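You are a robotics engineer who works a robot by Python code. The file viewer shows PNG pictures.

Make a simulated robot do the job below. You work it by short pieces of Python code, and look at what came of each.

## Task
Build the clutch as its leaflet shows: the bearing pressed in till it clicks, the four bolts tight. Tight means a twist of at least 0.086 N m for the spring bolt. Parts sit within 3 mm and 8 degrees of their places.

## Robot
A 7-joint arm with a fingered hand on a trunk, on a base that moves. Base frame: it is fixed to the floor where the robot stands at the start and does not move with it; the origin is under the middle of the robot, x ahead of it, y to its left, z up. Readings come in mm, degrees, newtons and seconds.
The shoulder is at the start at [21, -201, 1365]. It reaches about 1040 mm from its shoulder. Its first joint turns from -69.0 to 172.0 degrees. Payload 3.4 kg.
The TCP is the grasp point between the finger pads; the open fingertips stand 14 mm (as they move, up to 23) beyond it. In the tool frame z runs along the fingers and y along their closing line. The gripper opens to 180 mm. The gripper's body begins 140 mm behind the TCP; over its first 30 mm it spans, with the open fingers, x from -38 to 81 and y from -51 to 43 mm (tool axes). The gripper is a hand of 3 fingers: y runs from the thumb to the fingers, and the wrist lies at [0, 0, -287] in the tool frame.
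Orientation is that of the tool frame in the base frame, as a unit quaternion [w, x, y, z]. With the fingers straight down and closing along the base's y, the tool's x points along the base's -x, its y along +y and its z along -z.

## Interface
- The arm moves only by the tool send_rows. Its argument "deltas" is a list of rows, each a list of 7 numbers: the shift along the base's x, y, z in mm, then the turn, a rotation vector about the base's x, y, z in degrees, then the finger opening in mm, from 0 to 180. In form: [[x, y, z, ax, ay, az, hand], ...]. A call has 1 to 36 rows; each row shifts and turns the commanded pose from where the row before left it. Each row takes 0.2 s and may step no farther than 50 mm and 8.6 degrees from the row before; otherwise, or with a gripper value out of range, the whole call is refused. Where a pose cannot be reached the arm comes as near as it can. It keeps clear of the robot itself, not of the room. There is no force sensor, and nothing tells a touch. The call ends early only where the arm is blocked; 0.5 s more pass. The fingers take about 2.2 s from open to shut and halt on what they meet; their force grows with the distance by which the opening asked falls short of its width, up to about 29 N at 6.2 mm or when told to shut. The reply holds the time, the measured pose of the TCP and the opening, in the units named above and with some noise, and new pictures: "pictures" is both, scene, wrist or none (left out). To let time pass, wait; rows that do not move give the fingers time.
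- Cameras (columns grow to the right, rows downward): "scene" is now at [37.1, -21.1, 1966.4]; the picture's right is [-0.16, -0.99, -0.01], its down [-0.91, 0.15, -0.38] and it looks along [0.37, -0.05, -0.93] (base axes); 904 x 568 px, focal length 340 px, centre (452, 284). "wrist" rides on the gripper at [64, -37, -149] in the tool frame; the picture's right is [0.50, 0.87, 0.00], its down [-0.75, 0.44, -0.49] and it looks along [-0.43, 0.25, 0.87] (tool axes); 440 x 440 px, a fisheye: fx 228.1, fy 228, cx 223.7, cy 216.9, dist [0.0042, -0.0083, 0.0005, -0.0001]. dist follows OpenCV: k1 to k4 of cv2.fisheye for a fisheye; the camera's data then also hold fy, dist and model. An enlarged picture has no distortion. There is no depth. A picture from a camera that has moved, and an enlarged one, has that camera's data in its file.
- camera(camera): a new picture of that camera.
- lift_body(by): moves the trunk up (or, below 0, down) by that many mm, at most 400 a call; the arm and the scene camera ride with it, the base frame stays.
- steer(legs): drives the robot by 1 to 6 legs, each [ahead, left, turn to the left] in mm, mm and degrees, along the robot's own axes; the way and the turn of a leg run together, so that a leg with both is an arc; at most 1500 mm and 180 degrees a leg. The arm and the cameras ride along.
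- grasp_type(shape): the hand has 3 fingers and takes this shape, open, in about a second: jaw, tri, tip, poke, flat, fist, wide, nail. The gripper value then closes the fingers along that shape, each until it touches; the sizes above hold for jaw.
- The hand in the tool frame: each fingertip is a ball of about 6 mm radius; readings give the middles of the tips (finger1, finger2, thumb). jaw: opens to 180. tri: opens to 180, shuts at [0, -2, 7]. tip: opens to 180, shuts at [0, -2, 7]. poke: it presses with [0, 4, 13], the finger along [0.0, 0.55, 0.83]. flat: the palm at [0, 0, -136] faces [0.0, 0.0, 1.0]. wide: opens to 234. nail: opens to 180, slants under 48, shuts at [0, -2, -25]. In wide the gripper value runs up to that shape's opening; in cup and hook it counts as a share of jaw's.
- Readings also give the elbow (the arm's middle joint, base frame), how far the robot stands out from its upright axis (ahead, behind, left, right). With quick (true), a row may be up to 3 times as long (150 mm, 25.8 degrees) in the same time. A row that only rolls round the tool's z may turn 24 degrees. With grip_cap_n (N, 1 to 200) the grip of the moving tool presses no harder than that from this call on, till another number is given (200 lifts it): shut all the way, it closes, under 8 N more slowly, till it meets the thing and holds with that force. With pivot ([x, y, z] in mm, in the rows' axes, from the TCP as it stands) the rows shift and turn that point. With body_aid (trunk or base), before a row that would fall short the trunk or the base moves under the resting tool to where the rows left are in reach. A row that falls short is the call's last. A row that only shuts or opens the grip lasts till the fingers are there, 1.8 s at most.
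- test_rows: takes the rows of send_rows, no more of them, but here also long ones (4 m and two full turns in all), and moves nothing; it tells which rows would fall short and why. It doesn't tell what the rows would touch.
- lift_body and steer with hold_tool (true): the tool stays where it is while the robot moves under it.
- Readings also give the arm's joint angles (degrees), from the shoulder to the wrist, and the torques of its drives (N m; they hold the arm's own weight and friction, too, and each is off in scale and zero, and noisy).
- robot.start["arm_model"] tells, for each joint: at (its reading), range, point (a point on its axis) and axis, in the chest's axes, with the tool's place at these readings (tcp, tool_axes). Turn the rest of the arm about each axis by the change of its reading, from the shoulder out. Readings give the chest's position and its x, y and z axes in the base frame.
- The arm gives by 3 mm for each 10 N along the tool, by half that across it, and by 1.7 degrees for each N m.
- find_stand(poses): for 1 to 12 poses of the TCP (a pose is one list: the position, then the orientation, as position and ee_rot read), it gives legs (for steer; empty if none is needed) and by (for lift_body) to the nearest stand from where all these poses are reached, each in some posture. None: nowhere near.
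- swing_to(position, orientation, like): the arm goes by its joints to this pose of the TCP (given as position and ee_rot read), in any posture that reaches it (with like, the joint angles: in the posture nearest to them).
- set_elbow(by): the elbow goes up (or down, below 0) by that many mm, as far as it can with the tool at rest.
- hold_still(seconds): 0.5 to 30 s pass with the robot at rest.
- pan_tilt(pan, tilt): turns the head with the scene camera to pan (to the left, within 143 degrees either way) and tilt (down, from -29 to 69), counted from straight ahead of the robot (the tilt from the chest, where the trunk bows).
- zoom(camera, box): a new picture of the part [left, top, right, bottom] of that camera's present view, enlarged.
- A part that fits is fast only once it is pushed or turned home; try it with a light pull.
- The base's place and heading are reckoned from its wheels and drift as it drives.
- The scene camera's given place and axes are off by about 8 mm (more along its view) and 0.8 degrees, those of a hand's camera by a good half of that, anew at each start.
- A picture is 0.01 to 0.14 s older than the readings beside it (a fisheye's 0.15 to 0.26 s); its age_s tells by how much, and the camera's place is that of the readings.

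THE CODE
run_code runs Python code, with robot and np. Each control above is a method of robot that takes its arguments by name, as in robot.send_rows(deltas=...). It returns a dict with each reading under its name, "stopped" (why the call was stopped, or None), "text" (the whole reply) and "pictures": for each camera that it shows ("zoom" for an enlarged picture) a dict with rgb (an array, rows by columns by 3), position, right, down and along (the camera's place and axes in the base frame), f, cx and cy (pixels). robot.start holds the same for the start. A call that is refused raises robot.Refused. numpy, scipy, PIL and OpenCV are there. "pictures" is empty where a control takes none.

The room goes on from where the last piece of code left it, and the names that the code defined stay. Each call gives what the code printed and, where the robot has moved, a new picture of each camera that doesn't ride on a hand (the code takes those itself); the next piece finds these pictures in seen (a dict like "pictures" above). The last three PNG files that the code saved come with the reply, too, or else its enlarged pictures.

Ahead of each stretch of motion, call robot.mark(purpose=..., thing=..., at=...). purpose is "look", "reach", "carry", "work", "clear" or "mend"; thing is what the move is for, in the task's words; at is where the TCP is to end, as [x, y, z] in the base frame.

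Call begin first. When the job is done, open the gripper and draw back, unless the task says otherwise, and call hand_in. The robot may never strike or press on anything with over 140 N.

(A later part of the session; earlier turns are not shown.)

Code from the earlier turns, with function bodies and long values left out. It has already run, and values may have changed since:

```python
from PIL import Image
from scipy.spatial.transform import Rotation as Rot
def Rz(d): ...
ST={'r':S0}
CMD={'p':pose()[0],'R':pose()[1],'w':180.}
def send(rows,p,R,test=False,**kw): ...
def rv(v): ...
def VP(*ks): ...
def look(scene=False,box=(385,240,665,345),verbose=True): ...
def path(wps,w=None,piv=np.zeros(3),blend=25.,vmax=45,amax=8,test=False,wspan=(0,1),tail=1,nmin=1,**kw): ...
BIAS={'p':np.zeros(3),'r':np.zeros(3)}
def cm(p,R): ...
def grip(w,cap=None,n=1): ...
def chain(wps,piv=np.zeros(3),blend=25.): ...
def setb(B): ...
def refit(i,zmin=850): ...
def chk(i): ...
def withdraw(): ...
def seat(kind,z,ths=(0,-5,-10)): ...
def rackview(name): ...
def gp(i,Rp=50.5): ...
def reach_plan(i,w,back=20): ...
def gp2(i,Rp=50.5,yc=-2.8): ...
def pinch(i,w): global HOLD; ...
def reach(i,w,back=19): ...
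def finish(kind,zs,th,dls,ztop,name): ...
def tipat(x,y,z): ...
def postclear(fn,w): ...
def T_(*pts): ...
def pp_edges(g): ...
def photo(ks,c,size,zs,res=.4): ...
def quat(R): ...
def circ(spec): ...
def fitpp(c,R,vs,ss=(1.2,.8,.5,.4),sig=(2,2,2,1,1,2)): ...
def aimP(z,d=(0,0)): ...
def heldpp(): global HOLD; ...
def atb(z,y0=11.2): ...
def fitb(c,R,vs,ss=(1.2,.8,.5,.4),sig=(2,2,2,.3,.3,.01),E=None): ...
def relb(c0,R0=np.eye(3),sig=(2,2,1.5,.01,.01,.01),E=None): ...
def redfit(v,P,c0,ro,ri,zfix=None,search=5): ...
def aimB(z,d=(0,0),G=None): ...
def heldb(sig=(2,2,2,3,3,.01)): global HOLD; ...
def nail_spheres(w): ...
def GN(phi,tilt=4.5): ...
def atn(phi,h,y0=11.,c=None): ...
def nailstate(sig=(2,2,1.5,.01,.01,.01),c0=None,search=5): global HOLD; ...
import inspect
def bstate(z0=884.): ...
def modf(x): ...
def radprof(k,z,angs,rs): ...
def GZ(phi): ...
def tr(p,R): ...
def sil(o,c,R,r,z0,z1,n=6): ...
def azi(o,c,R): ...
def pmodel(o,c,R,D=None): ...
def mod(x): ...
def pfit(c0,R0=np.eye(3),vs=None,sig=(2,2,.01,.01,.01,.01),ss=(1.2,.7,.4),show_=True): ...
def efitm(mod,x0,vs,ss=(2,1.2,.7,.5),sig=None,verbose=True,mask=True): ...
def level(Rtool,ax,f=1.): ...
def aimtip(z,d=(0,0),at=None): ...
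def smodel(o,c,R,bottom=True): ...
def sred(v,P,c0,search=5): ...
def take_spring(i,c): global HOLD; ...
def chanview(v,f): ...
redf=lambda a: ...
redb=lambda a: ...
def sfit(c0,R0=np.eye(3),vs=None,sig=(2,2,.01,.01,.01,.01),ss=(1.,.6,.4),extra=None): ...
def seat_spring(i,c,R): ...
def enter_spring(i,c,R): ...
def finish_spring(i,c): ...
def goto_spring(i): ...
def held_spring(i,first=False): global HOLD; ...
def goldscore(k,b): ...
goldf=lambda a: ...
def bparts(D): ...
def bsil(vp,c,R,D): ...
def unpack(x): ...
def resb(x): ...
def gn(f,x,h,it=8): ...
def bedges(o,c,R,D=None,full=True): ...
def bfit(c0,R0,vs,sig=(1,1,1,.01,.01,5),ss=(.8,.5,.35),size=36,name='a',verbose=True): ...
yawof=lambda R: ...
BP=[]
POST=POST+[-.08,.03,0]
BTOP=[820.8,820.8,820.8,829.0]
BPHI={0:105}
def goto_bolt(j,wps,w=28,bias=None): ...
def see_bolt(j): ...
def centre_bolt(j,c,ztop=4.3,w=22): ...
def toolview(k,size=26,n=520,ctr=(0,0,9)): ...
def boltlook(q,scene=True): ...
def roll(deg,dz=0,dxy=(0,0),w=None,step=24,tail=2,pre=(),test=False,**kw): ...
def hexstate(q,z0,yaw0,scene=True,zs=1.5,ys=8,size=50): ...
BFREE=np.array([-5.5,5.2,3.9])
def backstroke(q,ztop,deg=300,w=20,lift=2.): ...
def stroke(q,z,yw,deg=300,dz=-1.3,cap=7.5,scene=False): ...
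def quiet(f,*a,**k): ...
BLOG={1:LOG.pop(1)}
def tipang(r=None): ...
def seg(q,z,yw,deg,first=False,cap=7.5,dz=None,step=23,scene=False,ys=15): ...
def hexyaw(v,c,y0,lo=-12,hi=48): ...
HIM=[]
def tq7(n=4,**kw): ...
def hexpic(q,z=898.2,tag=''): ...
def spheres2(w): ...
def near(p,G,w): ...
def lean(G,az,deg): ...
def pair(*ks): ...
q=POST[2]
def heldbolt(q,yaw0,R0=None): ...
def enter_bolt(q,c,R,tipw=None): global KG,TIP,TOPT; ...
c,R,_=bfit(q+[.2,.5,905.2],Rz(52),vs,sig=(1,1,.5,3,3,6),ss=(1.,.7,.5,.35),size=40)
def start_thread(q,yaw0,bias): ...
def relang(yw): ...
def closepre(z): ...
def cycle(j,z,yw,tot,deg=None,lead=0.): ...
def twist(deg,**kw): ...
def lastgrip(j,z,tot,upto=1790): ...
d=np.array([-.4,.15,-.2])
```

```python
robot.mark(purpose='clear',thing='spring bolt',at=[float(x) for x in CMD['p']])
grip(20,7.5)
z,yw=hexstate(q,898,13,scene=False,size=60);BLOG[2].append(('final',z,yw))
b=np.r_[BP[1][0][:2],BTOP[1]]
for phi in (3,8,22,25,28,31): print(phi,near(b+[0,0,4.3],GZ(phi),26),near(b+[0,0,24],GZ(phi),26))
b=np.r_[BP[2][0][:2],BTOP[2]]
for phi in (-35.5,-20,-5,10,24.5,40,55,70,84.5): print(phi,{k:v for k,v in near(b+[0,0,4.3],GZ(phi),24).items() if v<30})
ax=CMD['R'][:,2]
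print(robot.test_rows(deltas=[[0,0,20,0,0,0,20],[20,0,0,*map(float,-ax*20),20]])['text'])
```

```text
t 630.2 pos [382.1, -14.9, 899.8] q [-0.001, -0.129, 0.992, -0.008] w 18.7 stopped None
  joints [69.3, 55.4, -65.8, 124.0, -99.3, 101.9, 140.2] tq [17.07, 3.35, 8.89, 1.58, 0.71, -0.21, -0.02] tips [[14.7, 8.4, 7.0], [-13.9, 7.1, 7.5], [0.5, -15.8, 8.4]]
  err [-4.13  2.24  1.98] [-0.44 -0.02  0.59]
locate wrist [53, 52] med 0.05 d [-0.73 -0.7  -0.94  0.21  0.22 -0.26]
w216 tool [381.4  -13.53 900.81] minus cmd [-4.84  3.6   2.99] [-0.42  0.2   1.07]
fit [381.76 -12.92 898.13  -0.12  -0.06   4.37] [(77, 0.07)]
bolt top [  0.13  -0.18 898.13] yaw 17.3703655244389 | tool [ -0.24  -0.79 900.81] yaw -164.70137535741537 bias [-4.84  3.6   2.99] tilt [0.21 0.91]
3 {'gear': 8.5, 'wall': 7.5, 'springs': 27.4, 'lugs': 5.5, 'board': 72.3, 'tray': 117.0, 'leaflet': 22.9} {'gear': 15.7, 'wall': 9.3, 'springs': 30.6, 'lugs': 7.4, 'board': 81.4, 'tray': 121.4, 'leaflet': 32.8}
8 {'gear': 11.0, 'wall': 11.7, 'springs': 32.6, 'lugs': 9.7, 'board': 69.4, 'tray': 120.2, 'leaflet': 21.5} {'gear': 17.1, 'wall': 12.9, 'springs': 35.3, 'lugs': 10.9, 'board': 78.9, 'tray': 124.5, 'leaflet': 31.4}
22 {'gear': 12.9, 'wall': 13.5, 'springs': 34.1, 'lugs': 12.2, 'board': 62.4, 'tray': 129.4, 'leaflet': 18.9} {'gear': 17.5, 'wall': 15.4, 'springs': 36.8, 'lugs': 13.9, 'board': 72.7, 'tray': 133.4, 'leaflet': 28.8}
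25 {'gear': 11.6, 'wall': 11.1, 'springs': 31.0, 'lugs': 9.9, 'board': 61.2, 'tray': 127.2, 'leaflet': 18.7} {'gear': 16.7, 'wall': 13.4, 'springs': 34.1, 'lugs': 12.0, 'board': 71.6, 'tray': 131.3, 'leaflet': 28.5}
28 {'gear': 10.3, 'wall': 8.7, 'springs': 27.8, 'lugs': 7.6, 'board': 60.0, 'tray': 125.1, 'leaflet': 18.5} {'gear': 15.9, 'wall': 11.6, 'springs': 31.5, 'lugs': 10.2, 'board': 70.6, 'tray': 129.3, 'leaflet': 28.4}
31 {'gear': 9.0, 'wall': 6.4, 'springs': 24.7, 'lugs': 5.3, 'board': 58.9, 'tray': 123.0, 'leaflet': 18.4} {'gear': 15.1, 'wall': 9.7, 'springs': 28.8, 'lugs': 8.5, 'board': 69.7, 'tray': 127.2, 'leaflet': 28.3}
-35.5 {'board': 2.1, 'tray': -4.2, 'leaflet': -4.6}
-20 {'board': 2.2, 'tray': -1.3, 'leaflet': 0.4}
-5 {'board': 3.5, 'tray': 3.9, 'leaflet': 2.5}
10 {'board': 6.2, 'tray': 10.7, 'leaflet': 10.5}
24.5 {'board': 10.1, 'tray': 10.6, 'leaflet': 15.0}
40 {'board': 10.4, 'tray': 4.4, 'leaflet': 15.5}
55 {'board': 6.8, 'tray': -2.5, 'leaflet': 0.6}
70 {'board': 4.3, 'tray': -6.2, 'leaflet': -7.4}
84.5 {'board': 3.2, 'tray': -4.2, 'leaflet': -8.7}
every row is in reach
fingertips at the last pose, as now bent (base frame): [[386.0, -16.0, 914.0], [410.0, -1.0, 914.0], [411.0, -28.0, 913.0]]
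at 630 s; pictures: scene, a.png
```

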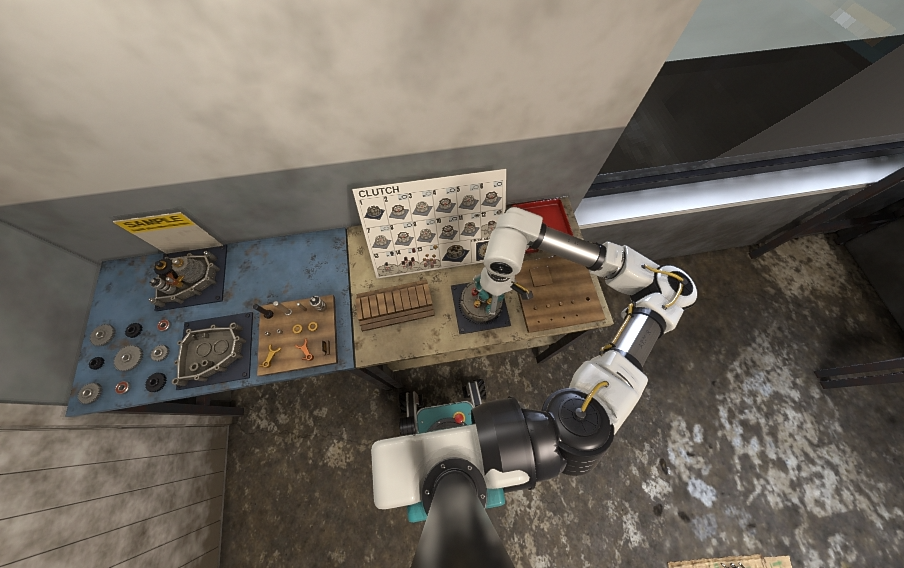

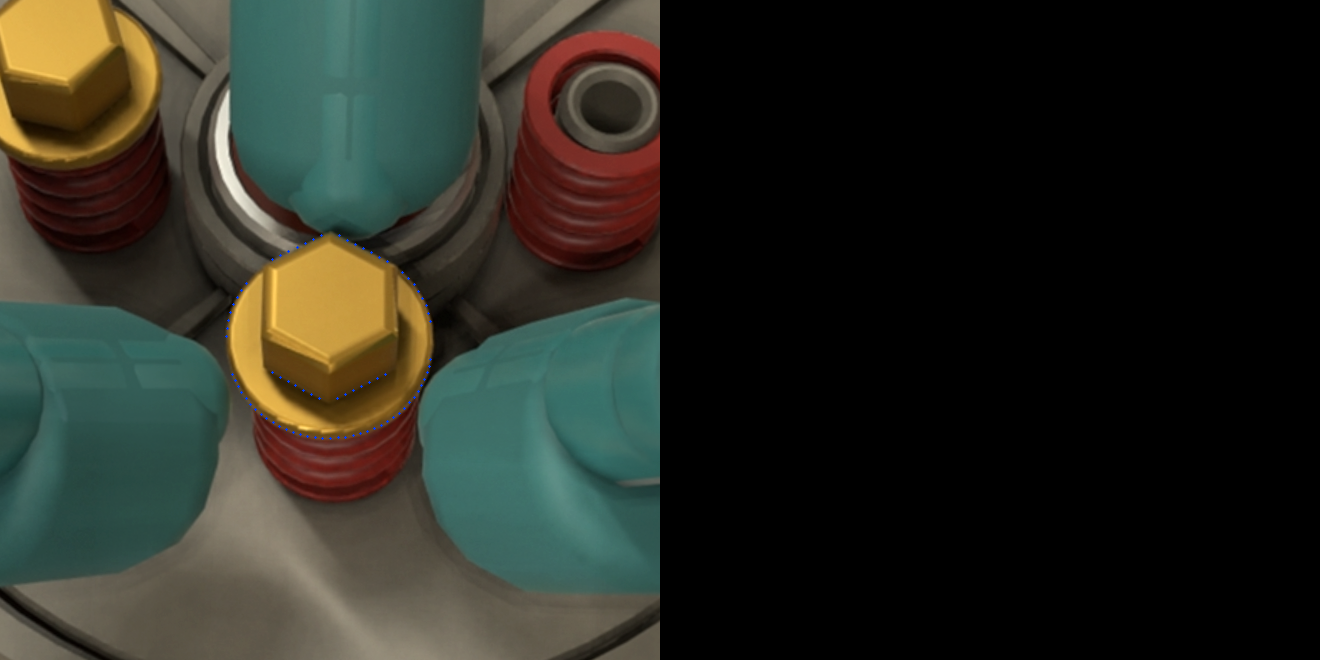

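```python
def goto_bolt2(j,phi,turn,mid,w=27,zc=922.,out=(0,0)):
    """rise off the post, roll back while crossing over, come down round the bolt"""
    BPHI[j]=phi;G=GZ(phi);b=np.r_[BP[j][0][:2],BTOP[j]];o=np.r_[out,0.];ax=CMD['R'][:,2];R0=CMD['R']
    p1=CMD['p']+[0,0,zc-ST['p'][2]];p2=cm(b+o*2+[0,0,zc-b[2]-10],G)[0];p3=cm(b+o+[0,0,45],G)[0];w4=cm(b+[0,0,5.6],G)
    pts=[(p1,R0)]+([(cm(mid,G)[0],R0)] if mid is not None else [])+[(p2,R0),(p3,R0)]
    fn=chain(pts,np.zeros(3),14);n=int(np.ceil(abs(turn)/21))+4
    wt=np.ones(n);wt[0]=.5;wt[1]=.9;wt[-1]=.8;S=np.cumsum(wt)/wt.sum();ra=np.zeros(n);ra[2:-1]=1;ra[2]=ra[-2]=.5;ra/=ra.sum()
    rows=[];p=CMD['p'];R=R0;cl=[]
    for k in range(n):
        p_=fn(S[k])[0];R=rv(-ax*turn*ra[k])@R;wk=CMD['w']+(w-CMD['w'])*min(1,max(0,(k-2)/4))
        rows.append([*map(float,p_-p),*map(float,-ax*turn*ra[k]),float(wk)]);p=p_;cl.append(min(near(p+BIAS['p'],R,wk).items(),key=lambda t:t[1]))
    dr=np.degrees(Rot.from_matrix(w4[1]@R.T).as_rotvec());d=w4[0]-p
    for f,g in ((.35,.6),(.3,.4),(.2,0),(.1,0),(.05,0)): rows.append([float(d[0]*g),float(d[1]*g),float(d[2]*f),*map(float,dr*g),w])
    rows+=[[0,0,0,0,0,0,w]]*3
    return rows,w4,cl,dr
setb(dict(p=np.array([-4.3,5.,3.3]),r=np.array([.3,0,.8])))
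turn=30-(yawof(rv(BIAS['r'])@CMD['R']))
rows,w4,cl,dr=goto_bolt2(1,30,turn,None,out=(2.5,-.5));print(turn,dr,cl);print(np.round(np.array(rows),1))
print(robot.test_rows(deltas=rows)['text'])
Image.new('RGB',(8,8)).save('a.png')
```

```text
194.96803292004788 [ 0.19 -0.02  0.  ] [('springs', -3.1), ('springs', 7.8), ('springs', 9.8), ('springs', 8.5), ('springs', 7.3), ('springs', 6.1), ('springs', 5.2), ('springs', 10.8), ('springs', 20.9), ('springs', 33.5), ('wall', 36.8), ('lugs', 31.4), ('lugs', 22.2), ('lugs', 18.4)]
[[  0.    0.    7.2   0.    0.    0.   20. ]
 [  1.8  -0.1  10.9   0.    0.    0.   20. ]
 [ 11.3  -0.7   2.    0.    0.1   9.7  20. ]
 [ 14.2  -0.8  -1.2   0.    0.2  19.5  21.8]
 [ 14.2  -0.8  -1.2   0.    0.2  19.5  23.5]
 [ 14.2  -0.8  -1.2   0.    0.2  19.5  25.2]
 [ 14.2  -0.8  -1.2   0.    0.2  19.5  27. ]
 [ 14.2  -0.8  -1.2   0.    0.2  19.5  27. ]
 [ 14.2  -0.8  -1.2   0.    0.2  19.5  27. ]
 [ 13.6  -0.8  -1.8   0.    0.2  19.5  27. ]
 [  7.3  -0.4  -7.3   0.    0.2  19.5  27. ]
 [  0.4   0.1 -13.3   0.    0.2  19.5  27. ]
 [ -0.8   0.2 -14.3   0.    0.1   9.7  27. ]
 [ -0.6   0.1 -11.4   0.    0.    0.   27. ]
 [ -1.5   0.3 -13.8   0.1  -0.    0.   27. ]
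 [ -1.    0.2 -11.8   0.1  -0.    0.   27. ]
 [ -0.    0.   -7.9   0.   -0.    0.   27. ]
 [ -0.    0.   -3.9   0.   -0.    0.   27. ]
 [ -0.    0.   -2.    0.   -0.    0.   27. ]
 [  0.    0.    0.    0.    0.    0.   27. ]
 [  0.    0.    0.    0.    0.    0.   27. ]
 [  0.    0.    0.    0.    0.    0.   27. ]]
every row is in reach
fingertips at the last pose, as now bent (base frame): [[514.0, -21.0, 820.0], [489.0, -34.0, 820.0], [490.0, -7.0, 819.0]]
at 630 s; pictures: scene, a.png
```

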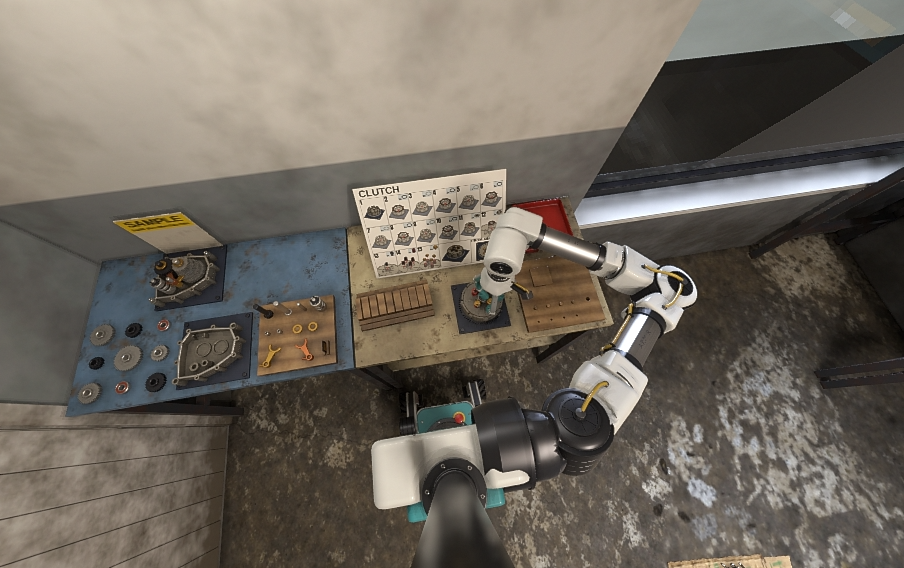

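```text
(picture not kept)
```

```python
robot.mark(purpose='reach',thing='spring bolt',at=[float(x) for x in w4[0]])
send(rows,w4[0],w4[1],pictures='none')
c,R=see_bolt(1)
assert np.linalg.norm((c-ST['p'])[:2])<3.5
c,R=centre_bolt(1,c,ztop=4.0)
```

```text
Traceback (most recent call last):
  File "code270", line 2, in <module>
    send(rows,w4[0],w4[1],pictures='none')
    ~~~~^^^^^^^^^^^^^^^^^^^^^^^^^^^^^^^^^^
  File "code14", line 26, in send
    r=robot.send_rows(deltas=rows[i:i+36],**kw)
Refused: row 3 steps farther than a row can; nothing moved
at 630 s; pictures: scene
```

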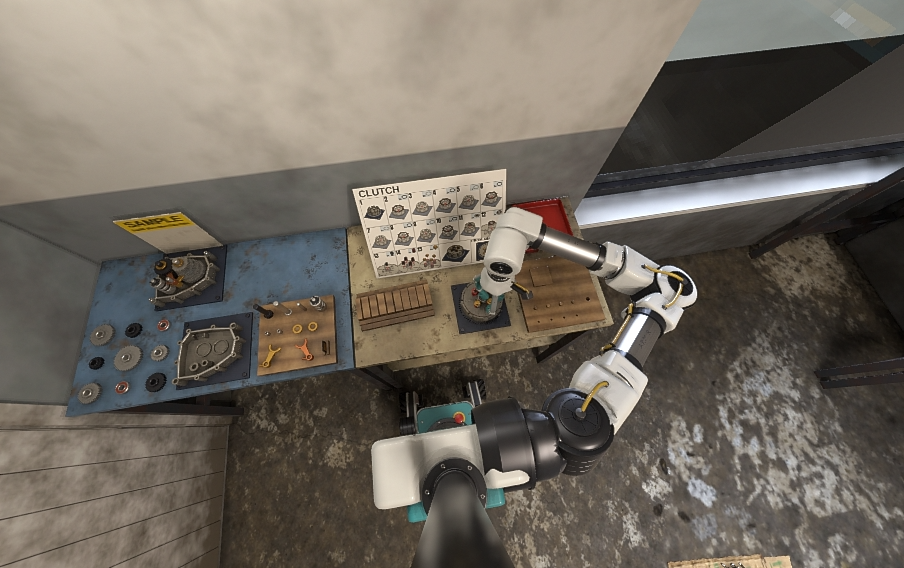

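```python
src=inspect.getsource(goto_bolt2).replace("abs(turn)/21))+4","abs(turn)/8.4))+3").replace("wt[0]=.5;wt[1]=.9;wt[-1]=.8","wt[0]=1.1;wt[1]=1.7;wt[-1]=1.5").replace("ra[2:-1]=1;ra[2]=ra[-2]=.5","ra[2:]=1;ra[2]=ra[-1]=.6")
exec(src)
rows,w4,cl,dr=goto_bolt2(1,30,turn,None,out=(2.5,-.5));print(len(rows),np.abs(np.array(rows))[:,3:6].max(),cl)
assert min(v for k,v in cl[2:])>3
robot.mark(purpose='reach',thing='spring bolt',at=[float(x) for x in w4[0]])
send(rows,w4[0],w4[1],pictures='none')
c,R=see_bolt(1)
assert np.linalg.norm((c-ST['p'])[:2])<3.5
c,R=centre_bolt(1,c,ztop=4.0)
```

```text
35 8.056240378852085 [('springs', -2.9), ('springs', 7.0), ('springs', 9.7), ('springs', 10.0), ('springs', 9.4), ('springs', 8.8), ('springs', 8.2), ('springs', 7.7), ('springs', 7.1), ('springs', 6.5), ('springs', 6.0), ('springs', 5.4), ('springs', 5.4), ('springs', 7.4), ('springs', 10.9), ('springs', 15.2), ('springs', 19.6), ('springs', 24.5), ('springs', 29.7), ('springs', 33.8), ('wall', 35.4), ('wall', 33.9), ('wall', 31.4), ('wall', 29.8), ('lugs', 27.8), ('lugs', 23.2), ('lugs', 18.4)]
t 637.4 pos [497.2, -21.9, 825.6] q [-0.001, 0.967, 0.255, -0.002] w 24.8 stopped None
  joints [72.3, 49.9, -76.6, 101.3, -103.7, 90.1, -69.5] tq [20.44, 2.91, 10.28, 2.42, 0.85, -0.04, -0.01] tips [[16.4, 10.0, 7.3], [-18.3, 10.2, 8.5], [0.3, -19.5, 8.3]]
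  err [-4.93  1.22  2.5 ] [0.35 0.25 0.34]
locate wrist [21, 7] med 0.04 d [-1.83 -0.73 -0.37 -0.12  0.16 -0.33]
w217 tool [496.35 -18.65 825.62] minus cmd [-5.77  4.47  2.52] [0.21 0.26 0.82]
locate scene [68, 26] med 0.04 d [-0.81 -0.49  0.5  -0.03  0.09 -0.05]
fit [497.95 -18.   820.8    0.     0.     0.27] [(88, 0.07)]
bolt [497.95 -18.   820.8 ] vs known [0.13 0.12 0.  ] in tool [1.74 0.24 4.81]
t 638.3 pos [499.6, -21.7, 823.8] q [-0.001, 0.967, 0.255, -0.002] w 21.4 stopped None
  joints [72.3, 49.6, -76.7, 100.8, -103.8, 90.0, -69.7] tq [20.1, 3.41, 10.08, 2.65, 0.85, -0.15, -0.05] tips [[15.5, 8.4, 6.9], [-15.5, 9.4, 6.9], [0.1, -17.7, 8.2]]
  err [-4.15  0.76  1.51] [0.35 0.25 0.34]
locate wrist [21, 8] med 0.03 d [-0.93 -0.5  -0.86 -0.02  0.21 -0.29]
w218 tool [498.68 -17.47 824.56] minus cmd [-5.07  4.98  2.27] [0.22 0.25 0.83]
locate scene [68, 26] med 0.04 d [-0.76 -0.6   0.5  -0.04  0.08 -0.04]
fit [497.93 -17.9  820.8    0.     0.    -0.05] [(81, 0.07)]
bolt [497.93 -17.9  820.8 ] vs known [0.1  0.22 0.  ] in tool [-0.85 -0.01  3.76]
at 638 s; pictures: scene, a.png
```

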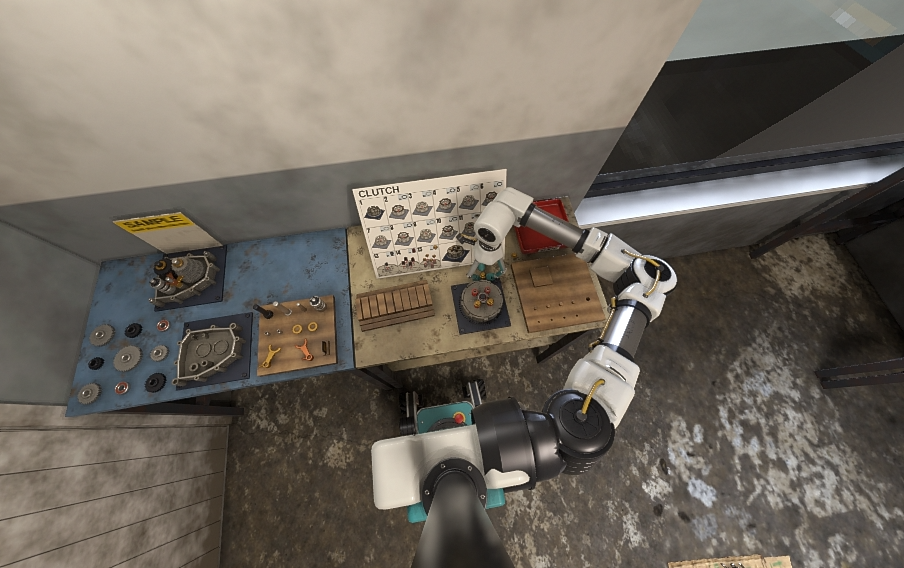

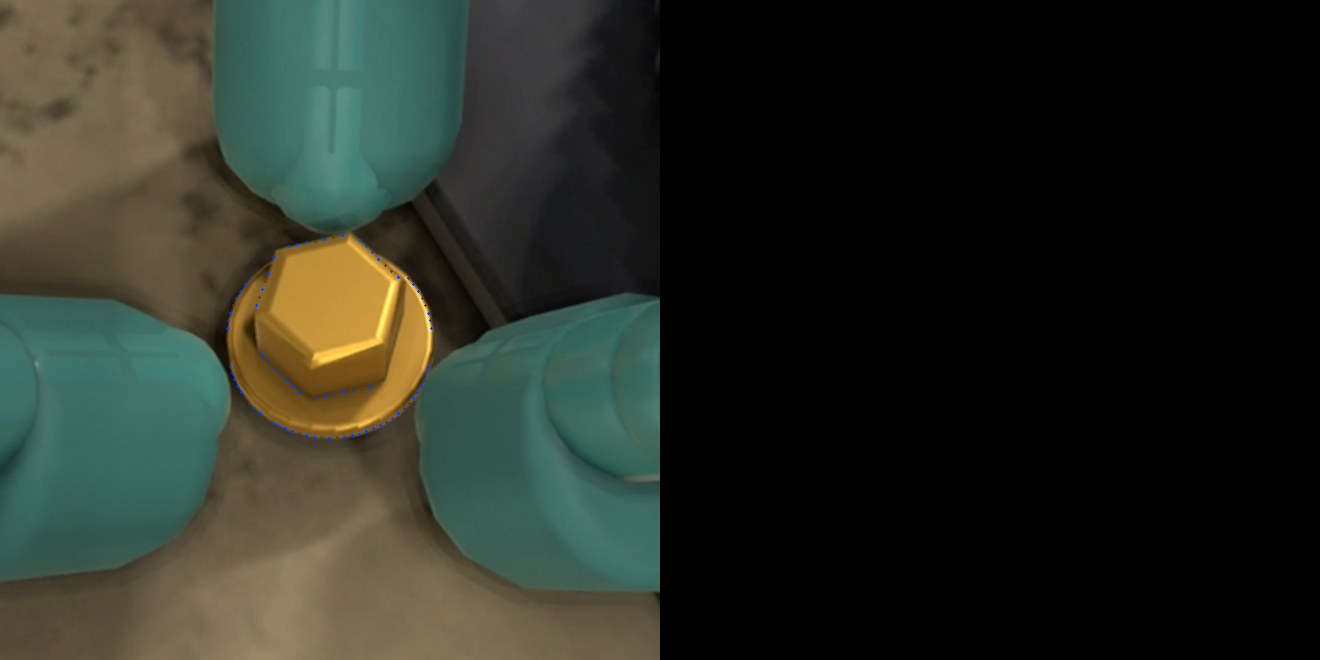

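```python
KS=ST['k'];FOOT=np.r_[c[:2],BTOP[1]-21.]
r=grip(0,7.5)
look(False);KG=ST['k'];TIP=ST['R'].T@(FOOT-ST['p']);print('foot in tool',TIP)
c,R,_=bfit(c,Rz(8),VP(KG),sig=(1.2,1.2,.3,2,2,8),ss=(1.2,.8,.5,.35),size=40,name='b');TOPT=ST['R'].T@(c-ST['p']);print('top in tool',TOPT,yawof(R),np.degrees(R[:2,2]))
pair(KS,KG)
```

```text
t 639.6 pos [499.3, -21.3, 825.0] q [-0.001, 0.967, 0.255, -0.002] w 9.0 stopped None
  joints [72.3, 49.6, -76.6, 100.8, -103.8, 90.1, -69.7] tq [19.52, 3.43, 9.35, 2.47, 0.78, -0.11, -0.03] tips [[7.8, 6.6, 6.9], [-9.6, 5.7, 6.8], [0.9, -8.8, 6.7]]
  err [-4.45  1.16  2.71] [0.35 0.25 0.34]
locate wrist [20, 9] med 0.04 d [-1.32  0.61 -0.34 -0.04  0.18 -0.28]
w219 tool [498.71 -17.57 825.04] minus cmd [-5.04  4.89  2.75] [0.21 0.22 0.84]
foot in tool [-0.74 -0.09 25.24]
fit [498.3  -18.64 820.78  -0.85  -0.9    2.78] [(33, 0.09)]
top in tool [-0.88  0.73  4.26] 10.785185842500988 [-1.03  0.69]
at 640 s; pictures: scene, b.png, a.png
```

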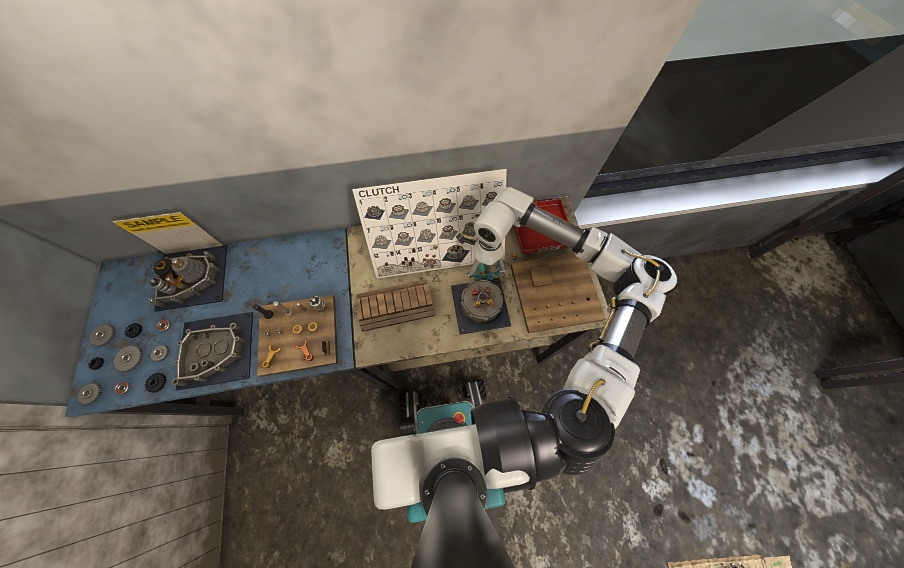

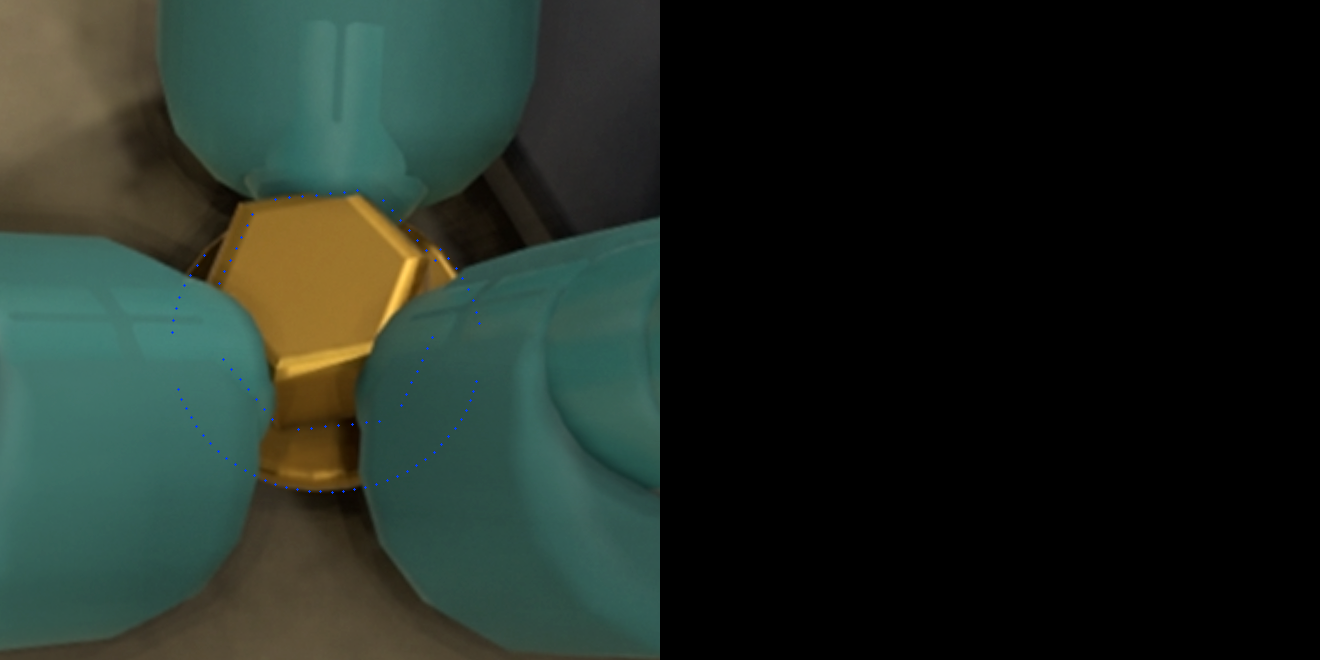

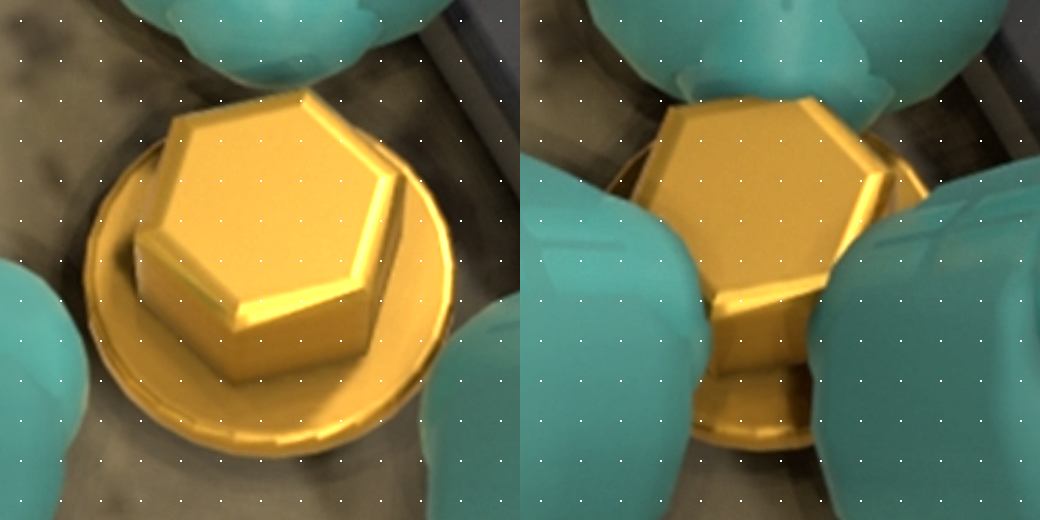

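```python
q=POST[0];TOPT=np.array([-.56,1.38,4.26]);G=GZ(30);ax_=G@(TOPT-TIP);G=level(G,ax_/np.linalg.norm(ax_),.55)
w1=(CMD['p']+[3,0,68],CMD['R']);setb(dict(p=np.array([-5.1,5.3,3.4]),r=np.array([.3,.1,.85])))
w2=cm([478,-8,922],G);w3=cm(q+[4,-2,923],G);w4=cm(q+[0,0,890.]-G@TIP,G)
robot.mark(purpose='carry',thing='spring bolt',at=[float(x) for x in w4[0]])
path([w1,w2,w3,w4],blend=9,vmax=22,tail=3,pictures='none')
c,R=heldbolt(q,9)
```

```text
t 642.3 pos [421.1, 24.2, 914.3] q [0.018, 0.967, 0.255, 0.006] w 8.1 stopped None
  joints [79.4, 47.8, -74.6, 117.6, -97.9, 100.2, -51.6] tq [18.83, 1.64, 9.44, 1.32, 0.8, -0.17, -0.1] tips [[8.7, 4.9, 7.2], [-8.0, 5.9, 7.0], [0.3, -7.8, 7.9]]
  err [-2.94  2.26  2.47] [0.27 0.23 0.39]
locate wrist [38, 23] med 0.03 d [-1.41  0.84 -1.15  0.    0.11 -0.35]
w220 tool [419.01  26.81 915.15] minus cmd [-5.03  4.87  3.32] [0.26 0.3  0.93]
locate scene [75, 11] med 0.04 d [-0.66 -0.7   0.55 -0.04  0.08 -0.05]
fit [419.63  24.66 910.45  -0.1    0.13   2.47] [(27, 0.08), (26, 0.13)]
in tool [-0.55  1.99  4.79] tilt [ 1.41 -1.29] yaw 11.486903809101676 top [  0.78  -1.5  910.45] tip [  0.27  -1.03 889.46] tip0 [ -0.02  -0.44 889.92] top0 [  0.46  -0.96 910.95]
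at 642 s; pictures: scene, b.png, a.png
```

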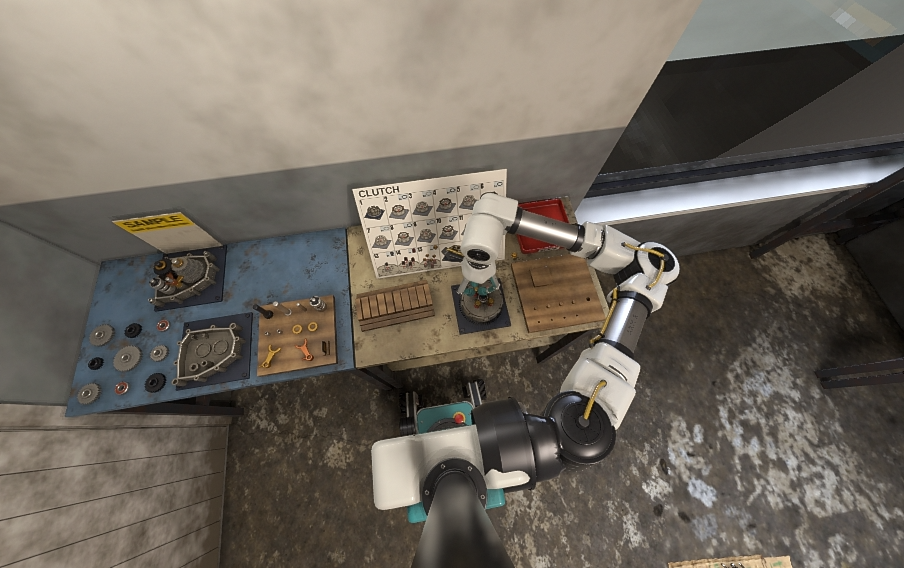

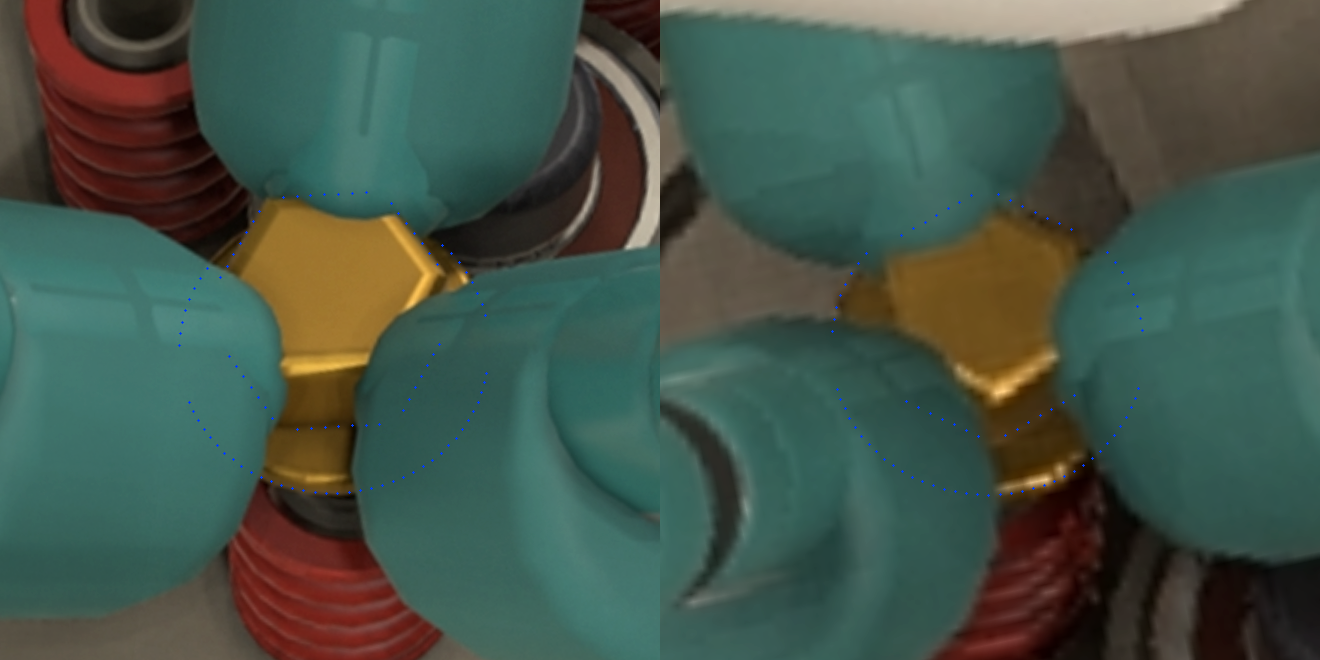

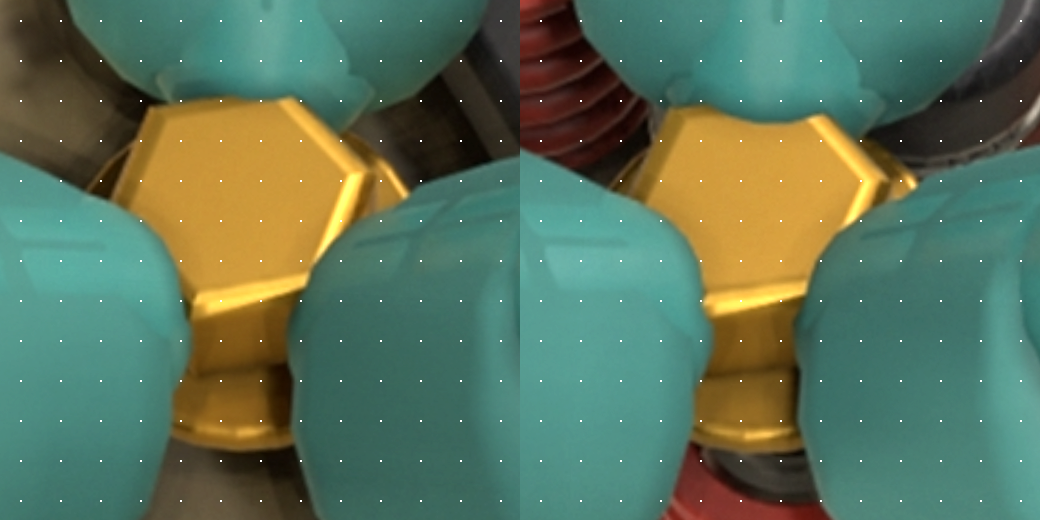

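```python
enter_bolt(q,q+[.65,-1.25,910.6],R,q+[.05,-.85,889.6])
vs=VP(ST['k'],ST['ks'])
c,R,_=bfit(ST['p']+ST['R']@TOPT,Rz(7),vs,sig=(1,1,.5,2,2,6),ss=(1.,.7,.5,.35),size=40,name='b')
print('tilt',np.degrees(R[:2,2]),'yaw',yawof(R),'top',c-q,'tip',c-21*R[:,2]-q,'hand yaw',yawof(ST['R']))
```

```text
t 644.2 pos [418.8, 25.8, 907.8] q [0.025, 0.966, 0.256, 0.013] w 8.2 stopped None
  joints [79.0, 47.4, -75.1, 118.6, -99.6, 100.0, -50.6] tq [18.98, 2.04, 9.69, 2.22, 1.03, -0.13, -0.04] tips [[8.7, 4.9, 7.2], [-8.0, 5.9, 7.0], [0.1, -8.8, 6.5]]
  err [-4.75  2.72  1.99] [0.36 0.23 0.54]
locate wrist [38, 22] med 0.03 d [-0.9   0.5   1.28  0.02  0.22 -0.34]
w221 tool [418.12  28.25 907.72] minus cmd [-5.43  5.17  1.91] [0.33 0.22 0.99]
locate scene [76, 14] med 0.03 d [-0.56 -0.78  0.5  -0.05  0.07 -0.05]
tip vs post [ -0.36   0.32 882.19] top [ -0.15   0.14 903.2 ] tool tilt [-2.2  2.4]
z off 1.9102684679078266
fit [419.04  26.17 902.98   0.12   0.04   2.72] [(29, 0.07), (29, 0.11)]
tilt [ 0.06 -0.11] yaw 9.716542058836493 top [  0.2    0.01 902.98] tip [  0.17   0.05 881.98] hand yaw 30.148548032845884
at 644 s; pictures: scene, a.png, b.png
```

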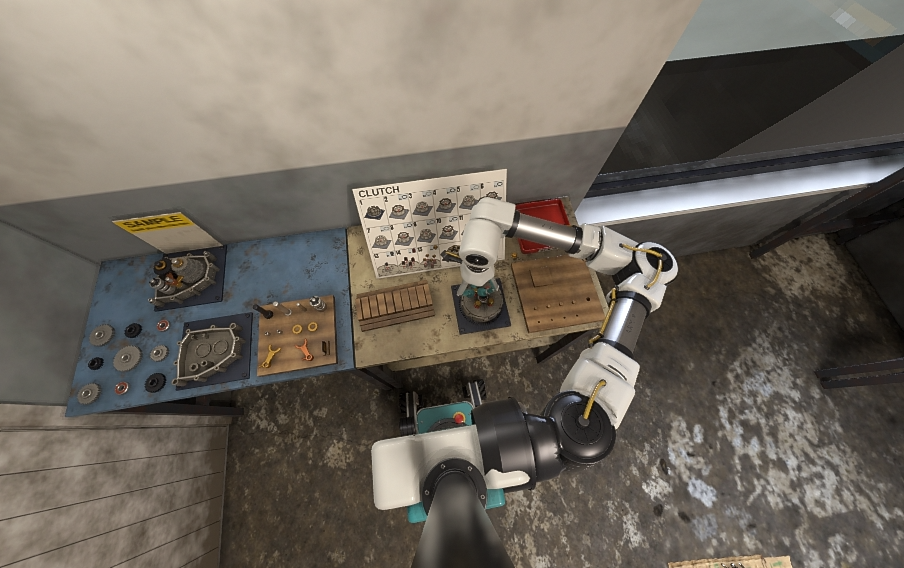

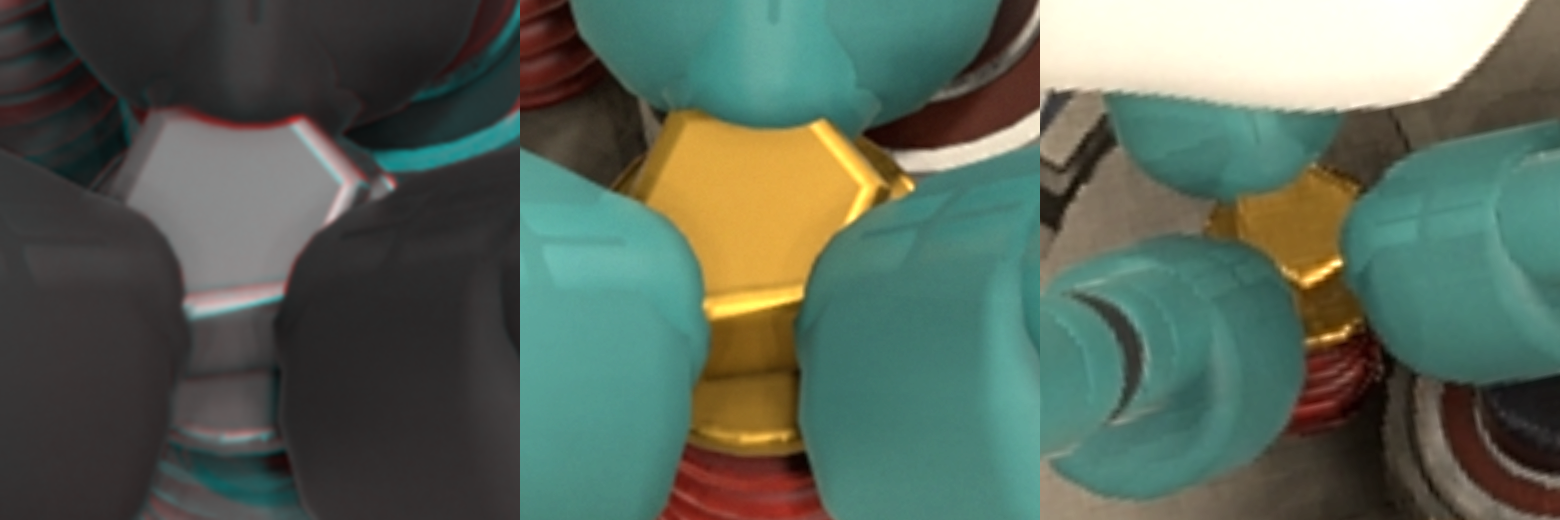

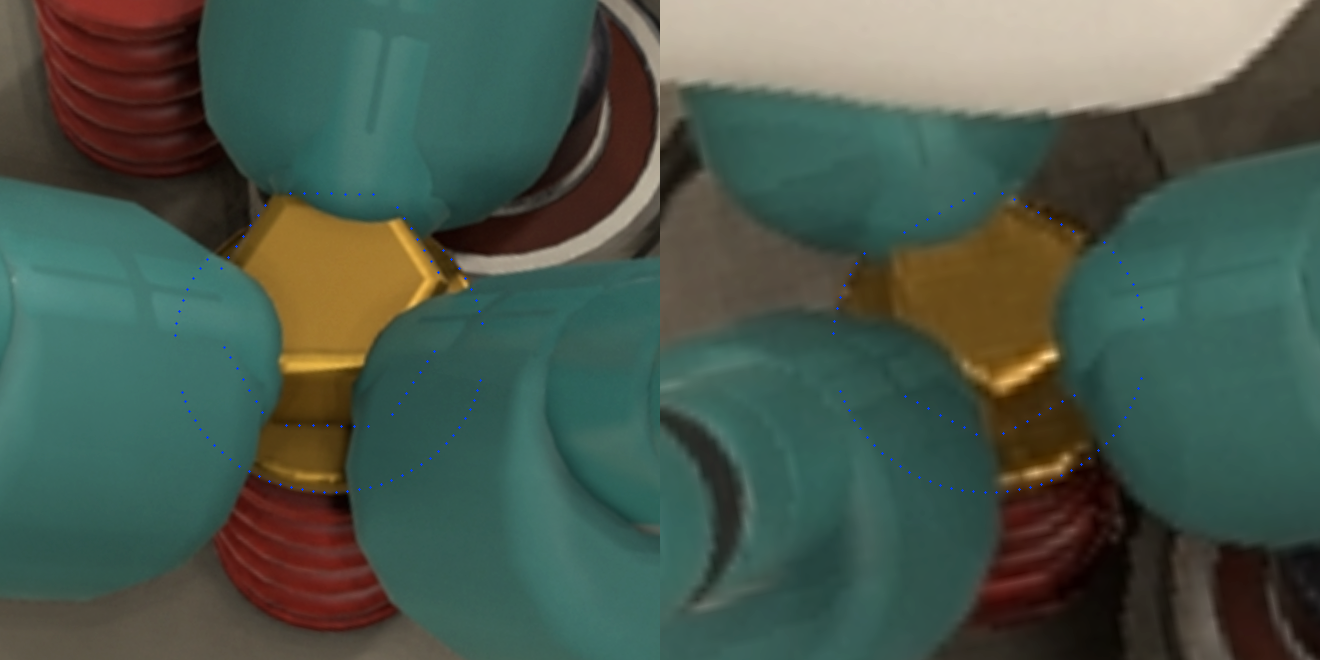

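```python
z,yw,TOT=quiet(start_thread,q,6,(-5.1,5.3,3.6));print(TOT,relang(yw),BFREE)
z=903.2-TOT/360
quiet(backstroke,q,z,deg=300-relang(yw))
z,yw=quiet(hexstate,q,z,yw,scene=False,size=60);BLOG[0]=[(TOT,z,yw)];print(z+TOT/360,relang(yw),ST['r']['joint angles'])
```

```text
bolt top [  0.08   0.   902.77] yaw 8.741917032761037 | tool [  0.21   0.95 907.57] yaw 30.12647650482209 bias [-5.05  6.18  4.91] tilt [-0.32  0.06]
lag: push 7.2 N
bolt top [  0.02  -0.02 902.42] yaw 152.96781157119588 | tool [ -0.5   -0.57 906.9 ] yaw 174.5951495098101 bias [-5.77  4.67  4.66] tilt [-0.03  0.29]
216.4 -8.372662061385796 [-5.27  5.23  2.76]

bolt top [  0.02   0.04 902.39] yaw 153.17713779858374 | tool [ -0.13   0.12 906.62] yaw 121.75153509732418 bias [-5.39  5.35  2.47] tilt [0.05 0.17]
902.9897717872001 -1.425602701259578 [82.0, 49.4, -79.2, 116.9, -95.8, 95.6, -145.0]
at 653 s; pictures: scene, a.png
```

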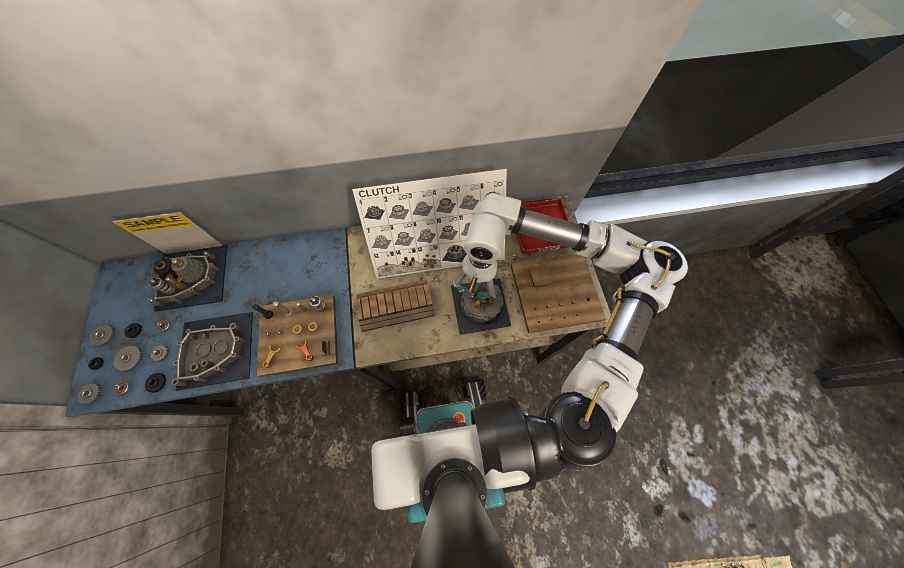

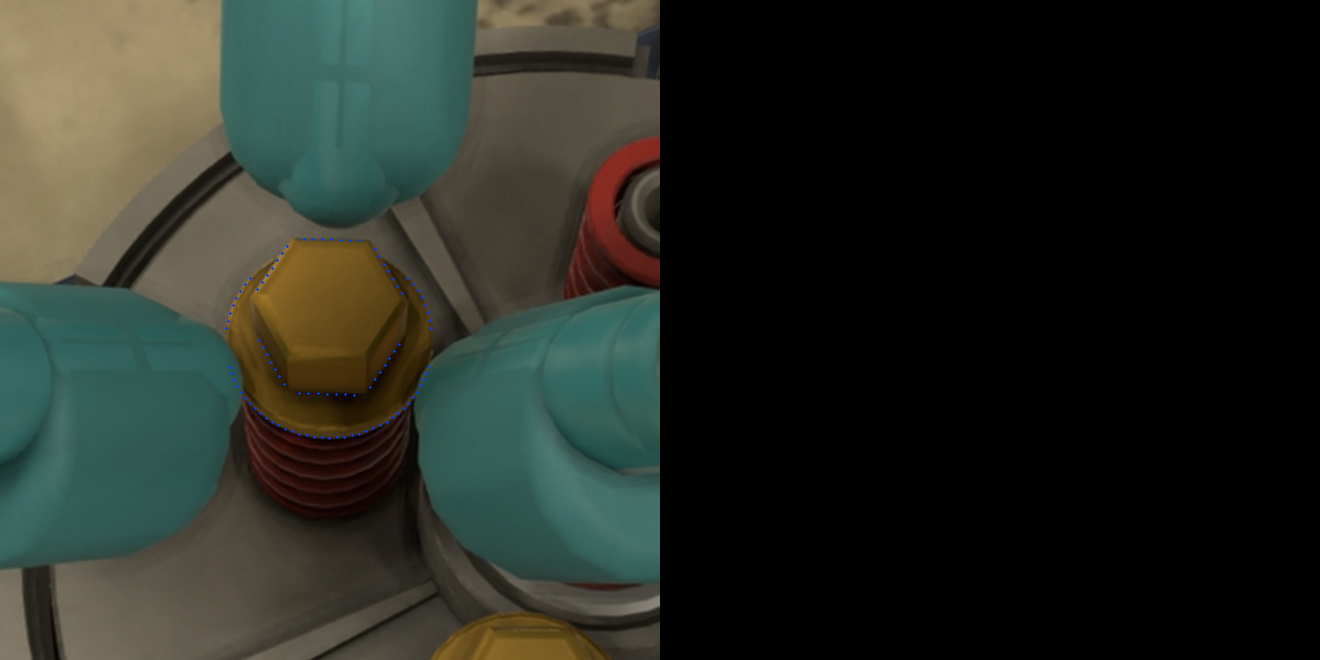

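```python
for n in range(4): z,yw,TOT=quiet(cycle,0,z,yw,TOT)
print([(a,float(b),round(float(b)+a/360,2)) for a,b,c_ in BLOG[0]],ST['r']['joint angles'])
```

```text
bolt top [  0.04   0.04 901.59] yaw -144.53842311641225 | tool [ -0.11  -0.78 906.24] yaw 123.46886586128446 bias [-5.38  4.45  3.14] tilt [0.06 0.32]
lag 2.3 sank 0.8 rel -2.0 j7 -146.4
bolt top [  0.03   0.03 900.72] yaw -84.59376736571839 | tool [ -0.17  -0.05 904.81] yaw 125.11842687124208 bias [-5.43  5.18  2.51] tilt [-0.01  0.14]
lag -0.1 sank 0.87 rel -0.3 j7 -148.4
bolt top [  0.01   0.02 899.91] yaw -23.048625974155595 | tool [ -0.37  -1.13 904.58] yaw 125.74953736518795 bias [-5.64  4.1   3.15] tilt [0.27 0.1 ]
lag 1.5 sank 0.81 rel -1.2 j7 -149.3
bolt top [  0.02   0.04 899.08] yaw 38.957112385106804 | tool [  0.08  -0.2  903.01] yaw 126.55086835672621 bias [-5.18  5.03  2.39] tilt [-0.01  0.17]
lag 2.0 sank 0.83 rel -2.4 j7 -149.9
[(216.4, 902.388660676089, 902.99), (514, 901.59, 903.02), (814, 900.72, 902.98), (1113, 899.91, 903.0), (1411, 899.08, 903.0)] [81.7, 49.5, -79.4, 116.8, -96.2, 95.2, -149.9]
at 690 s; pictures: scene, a.png
```

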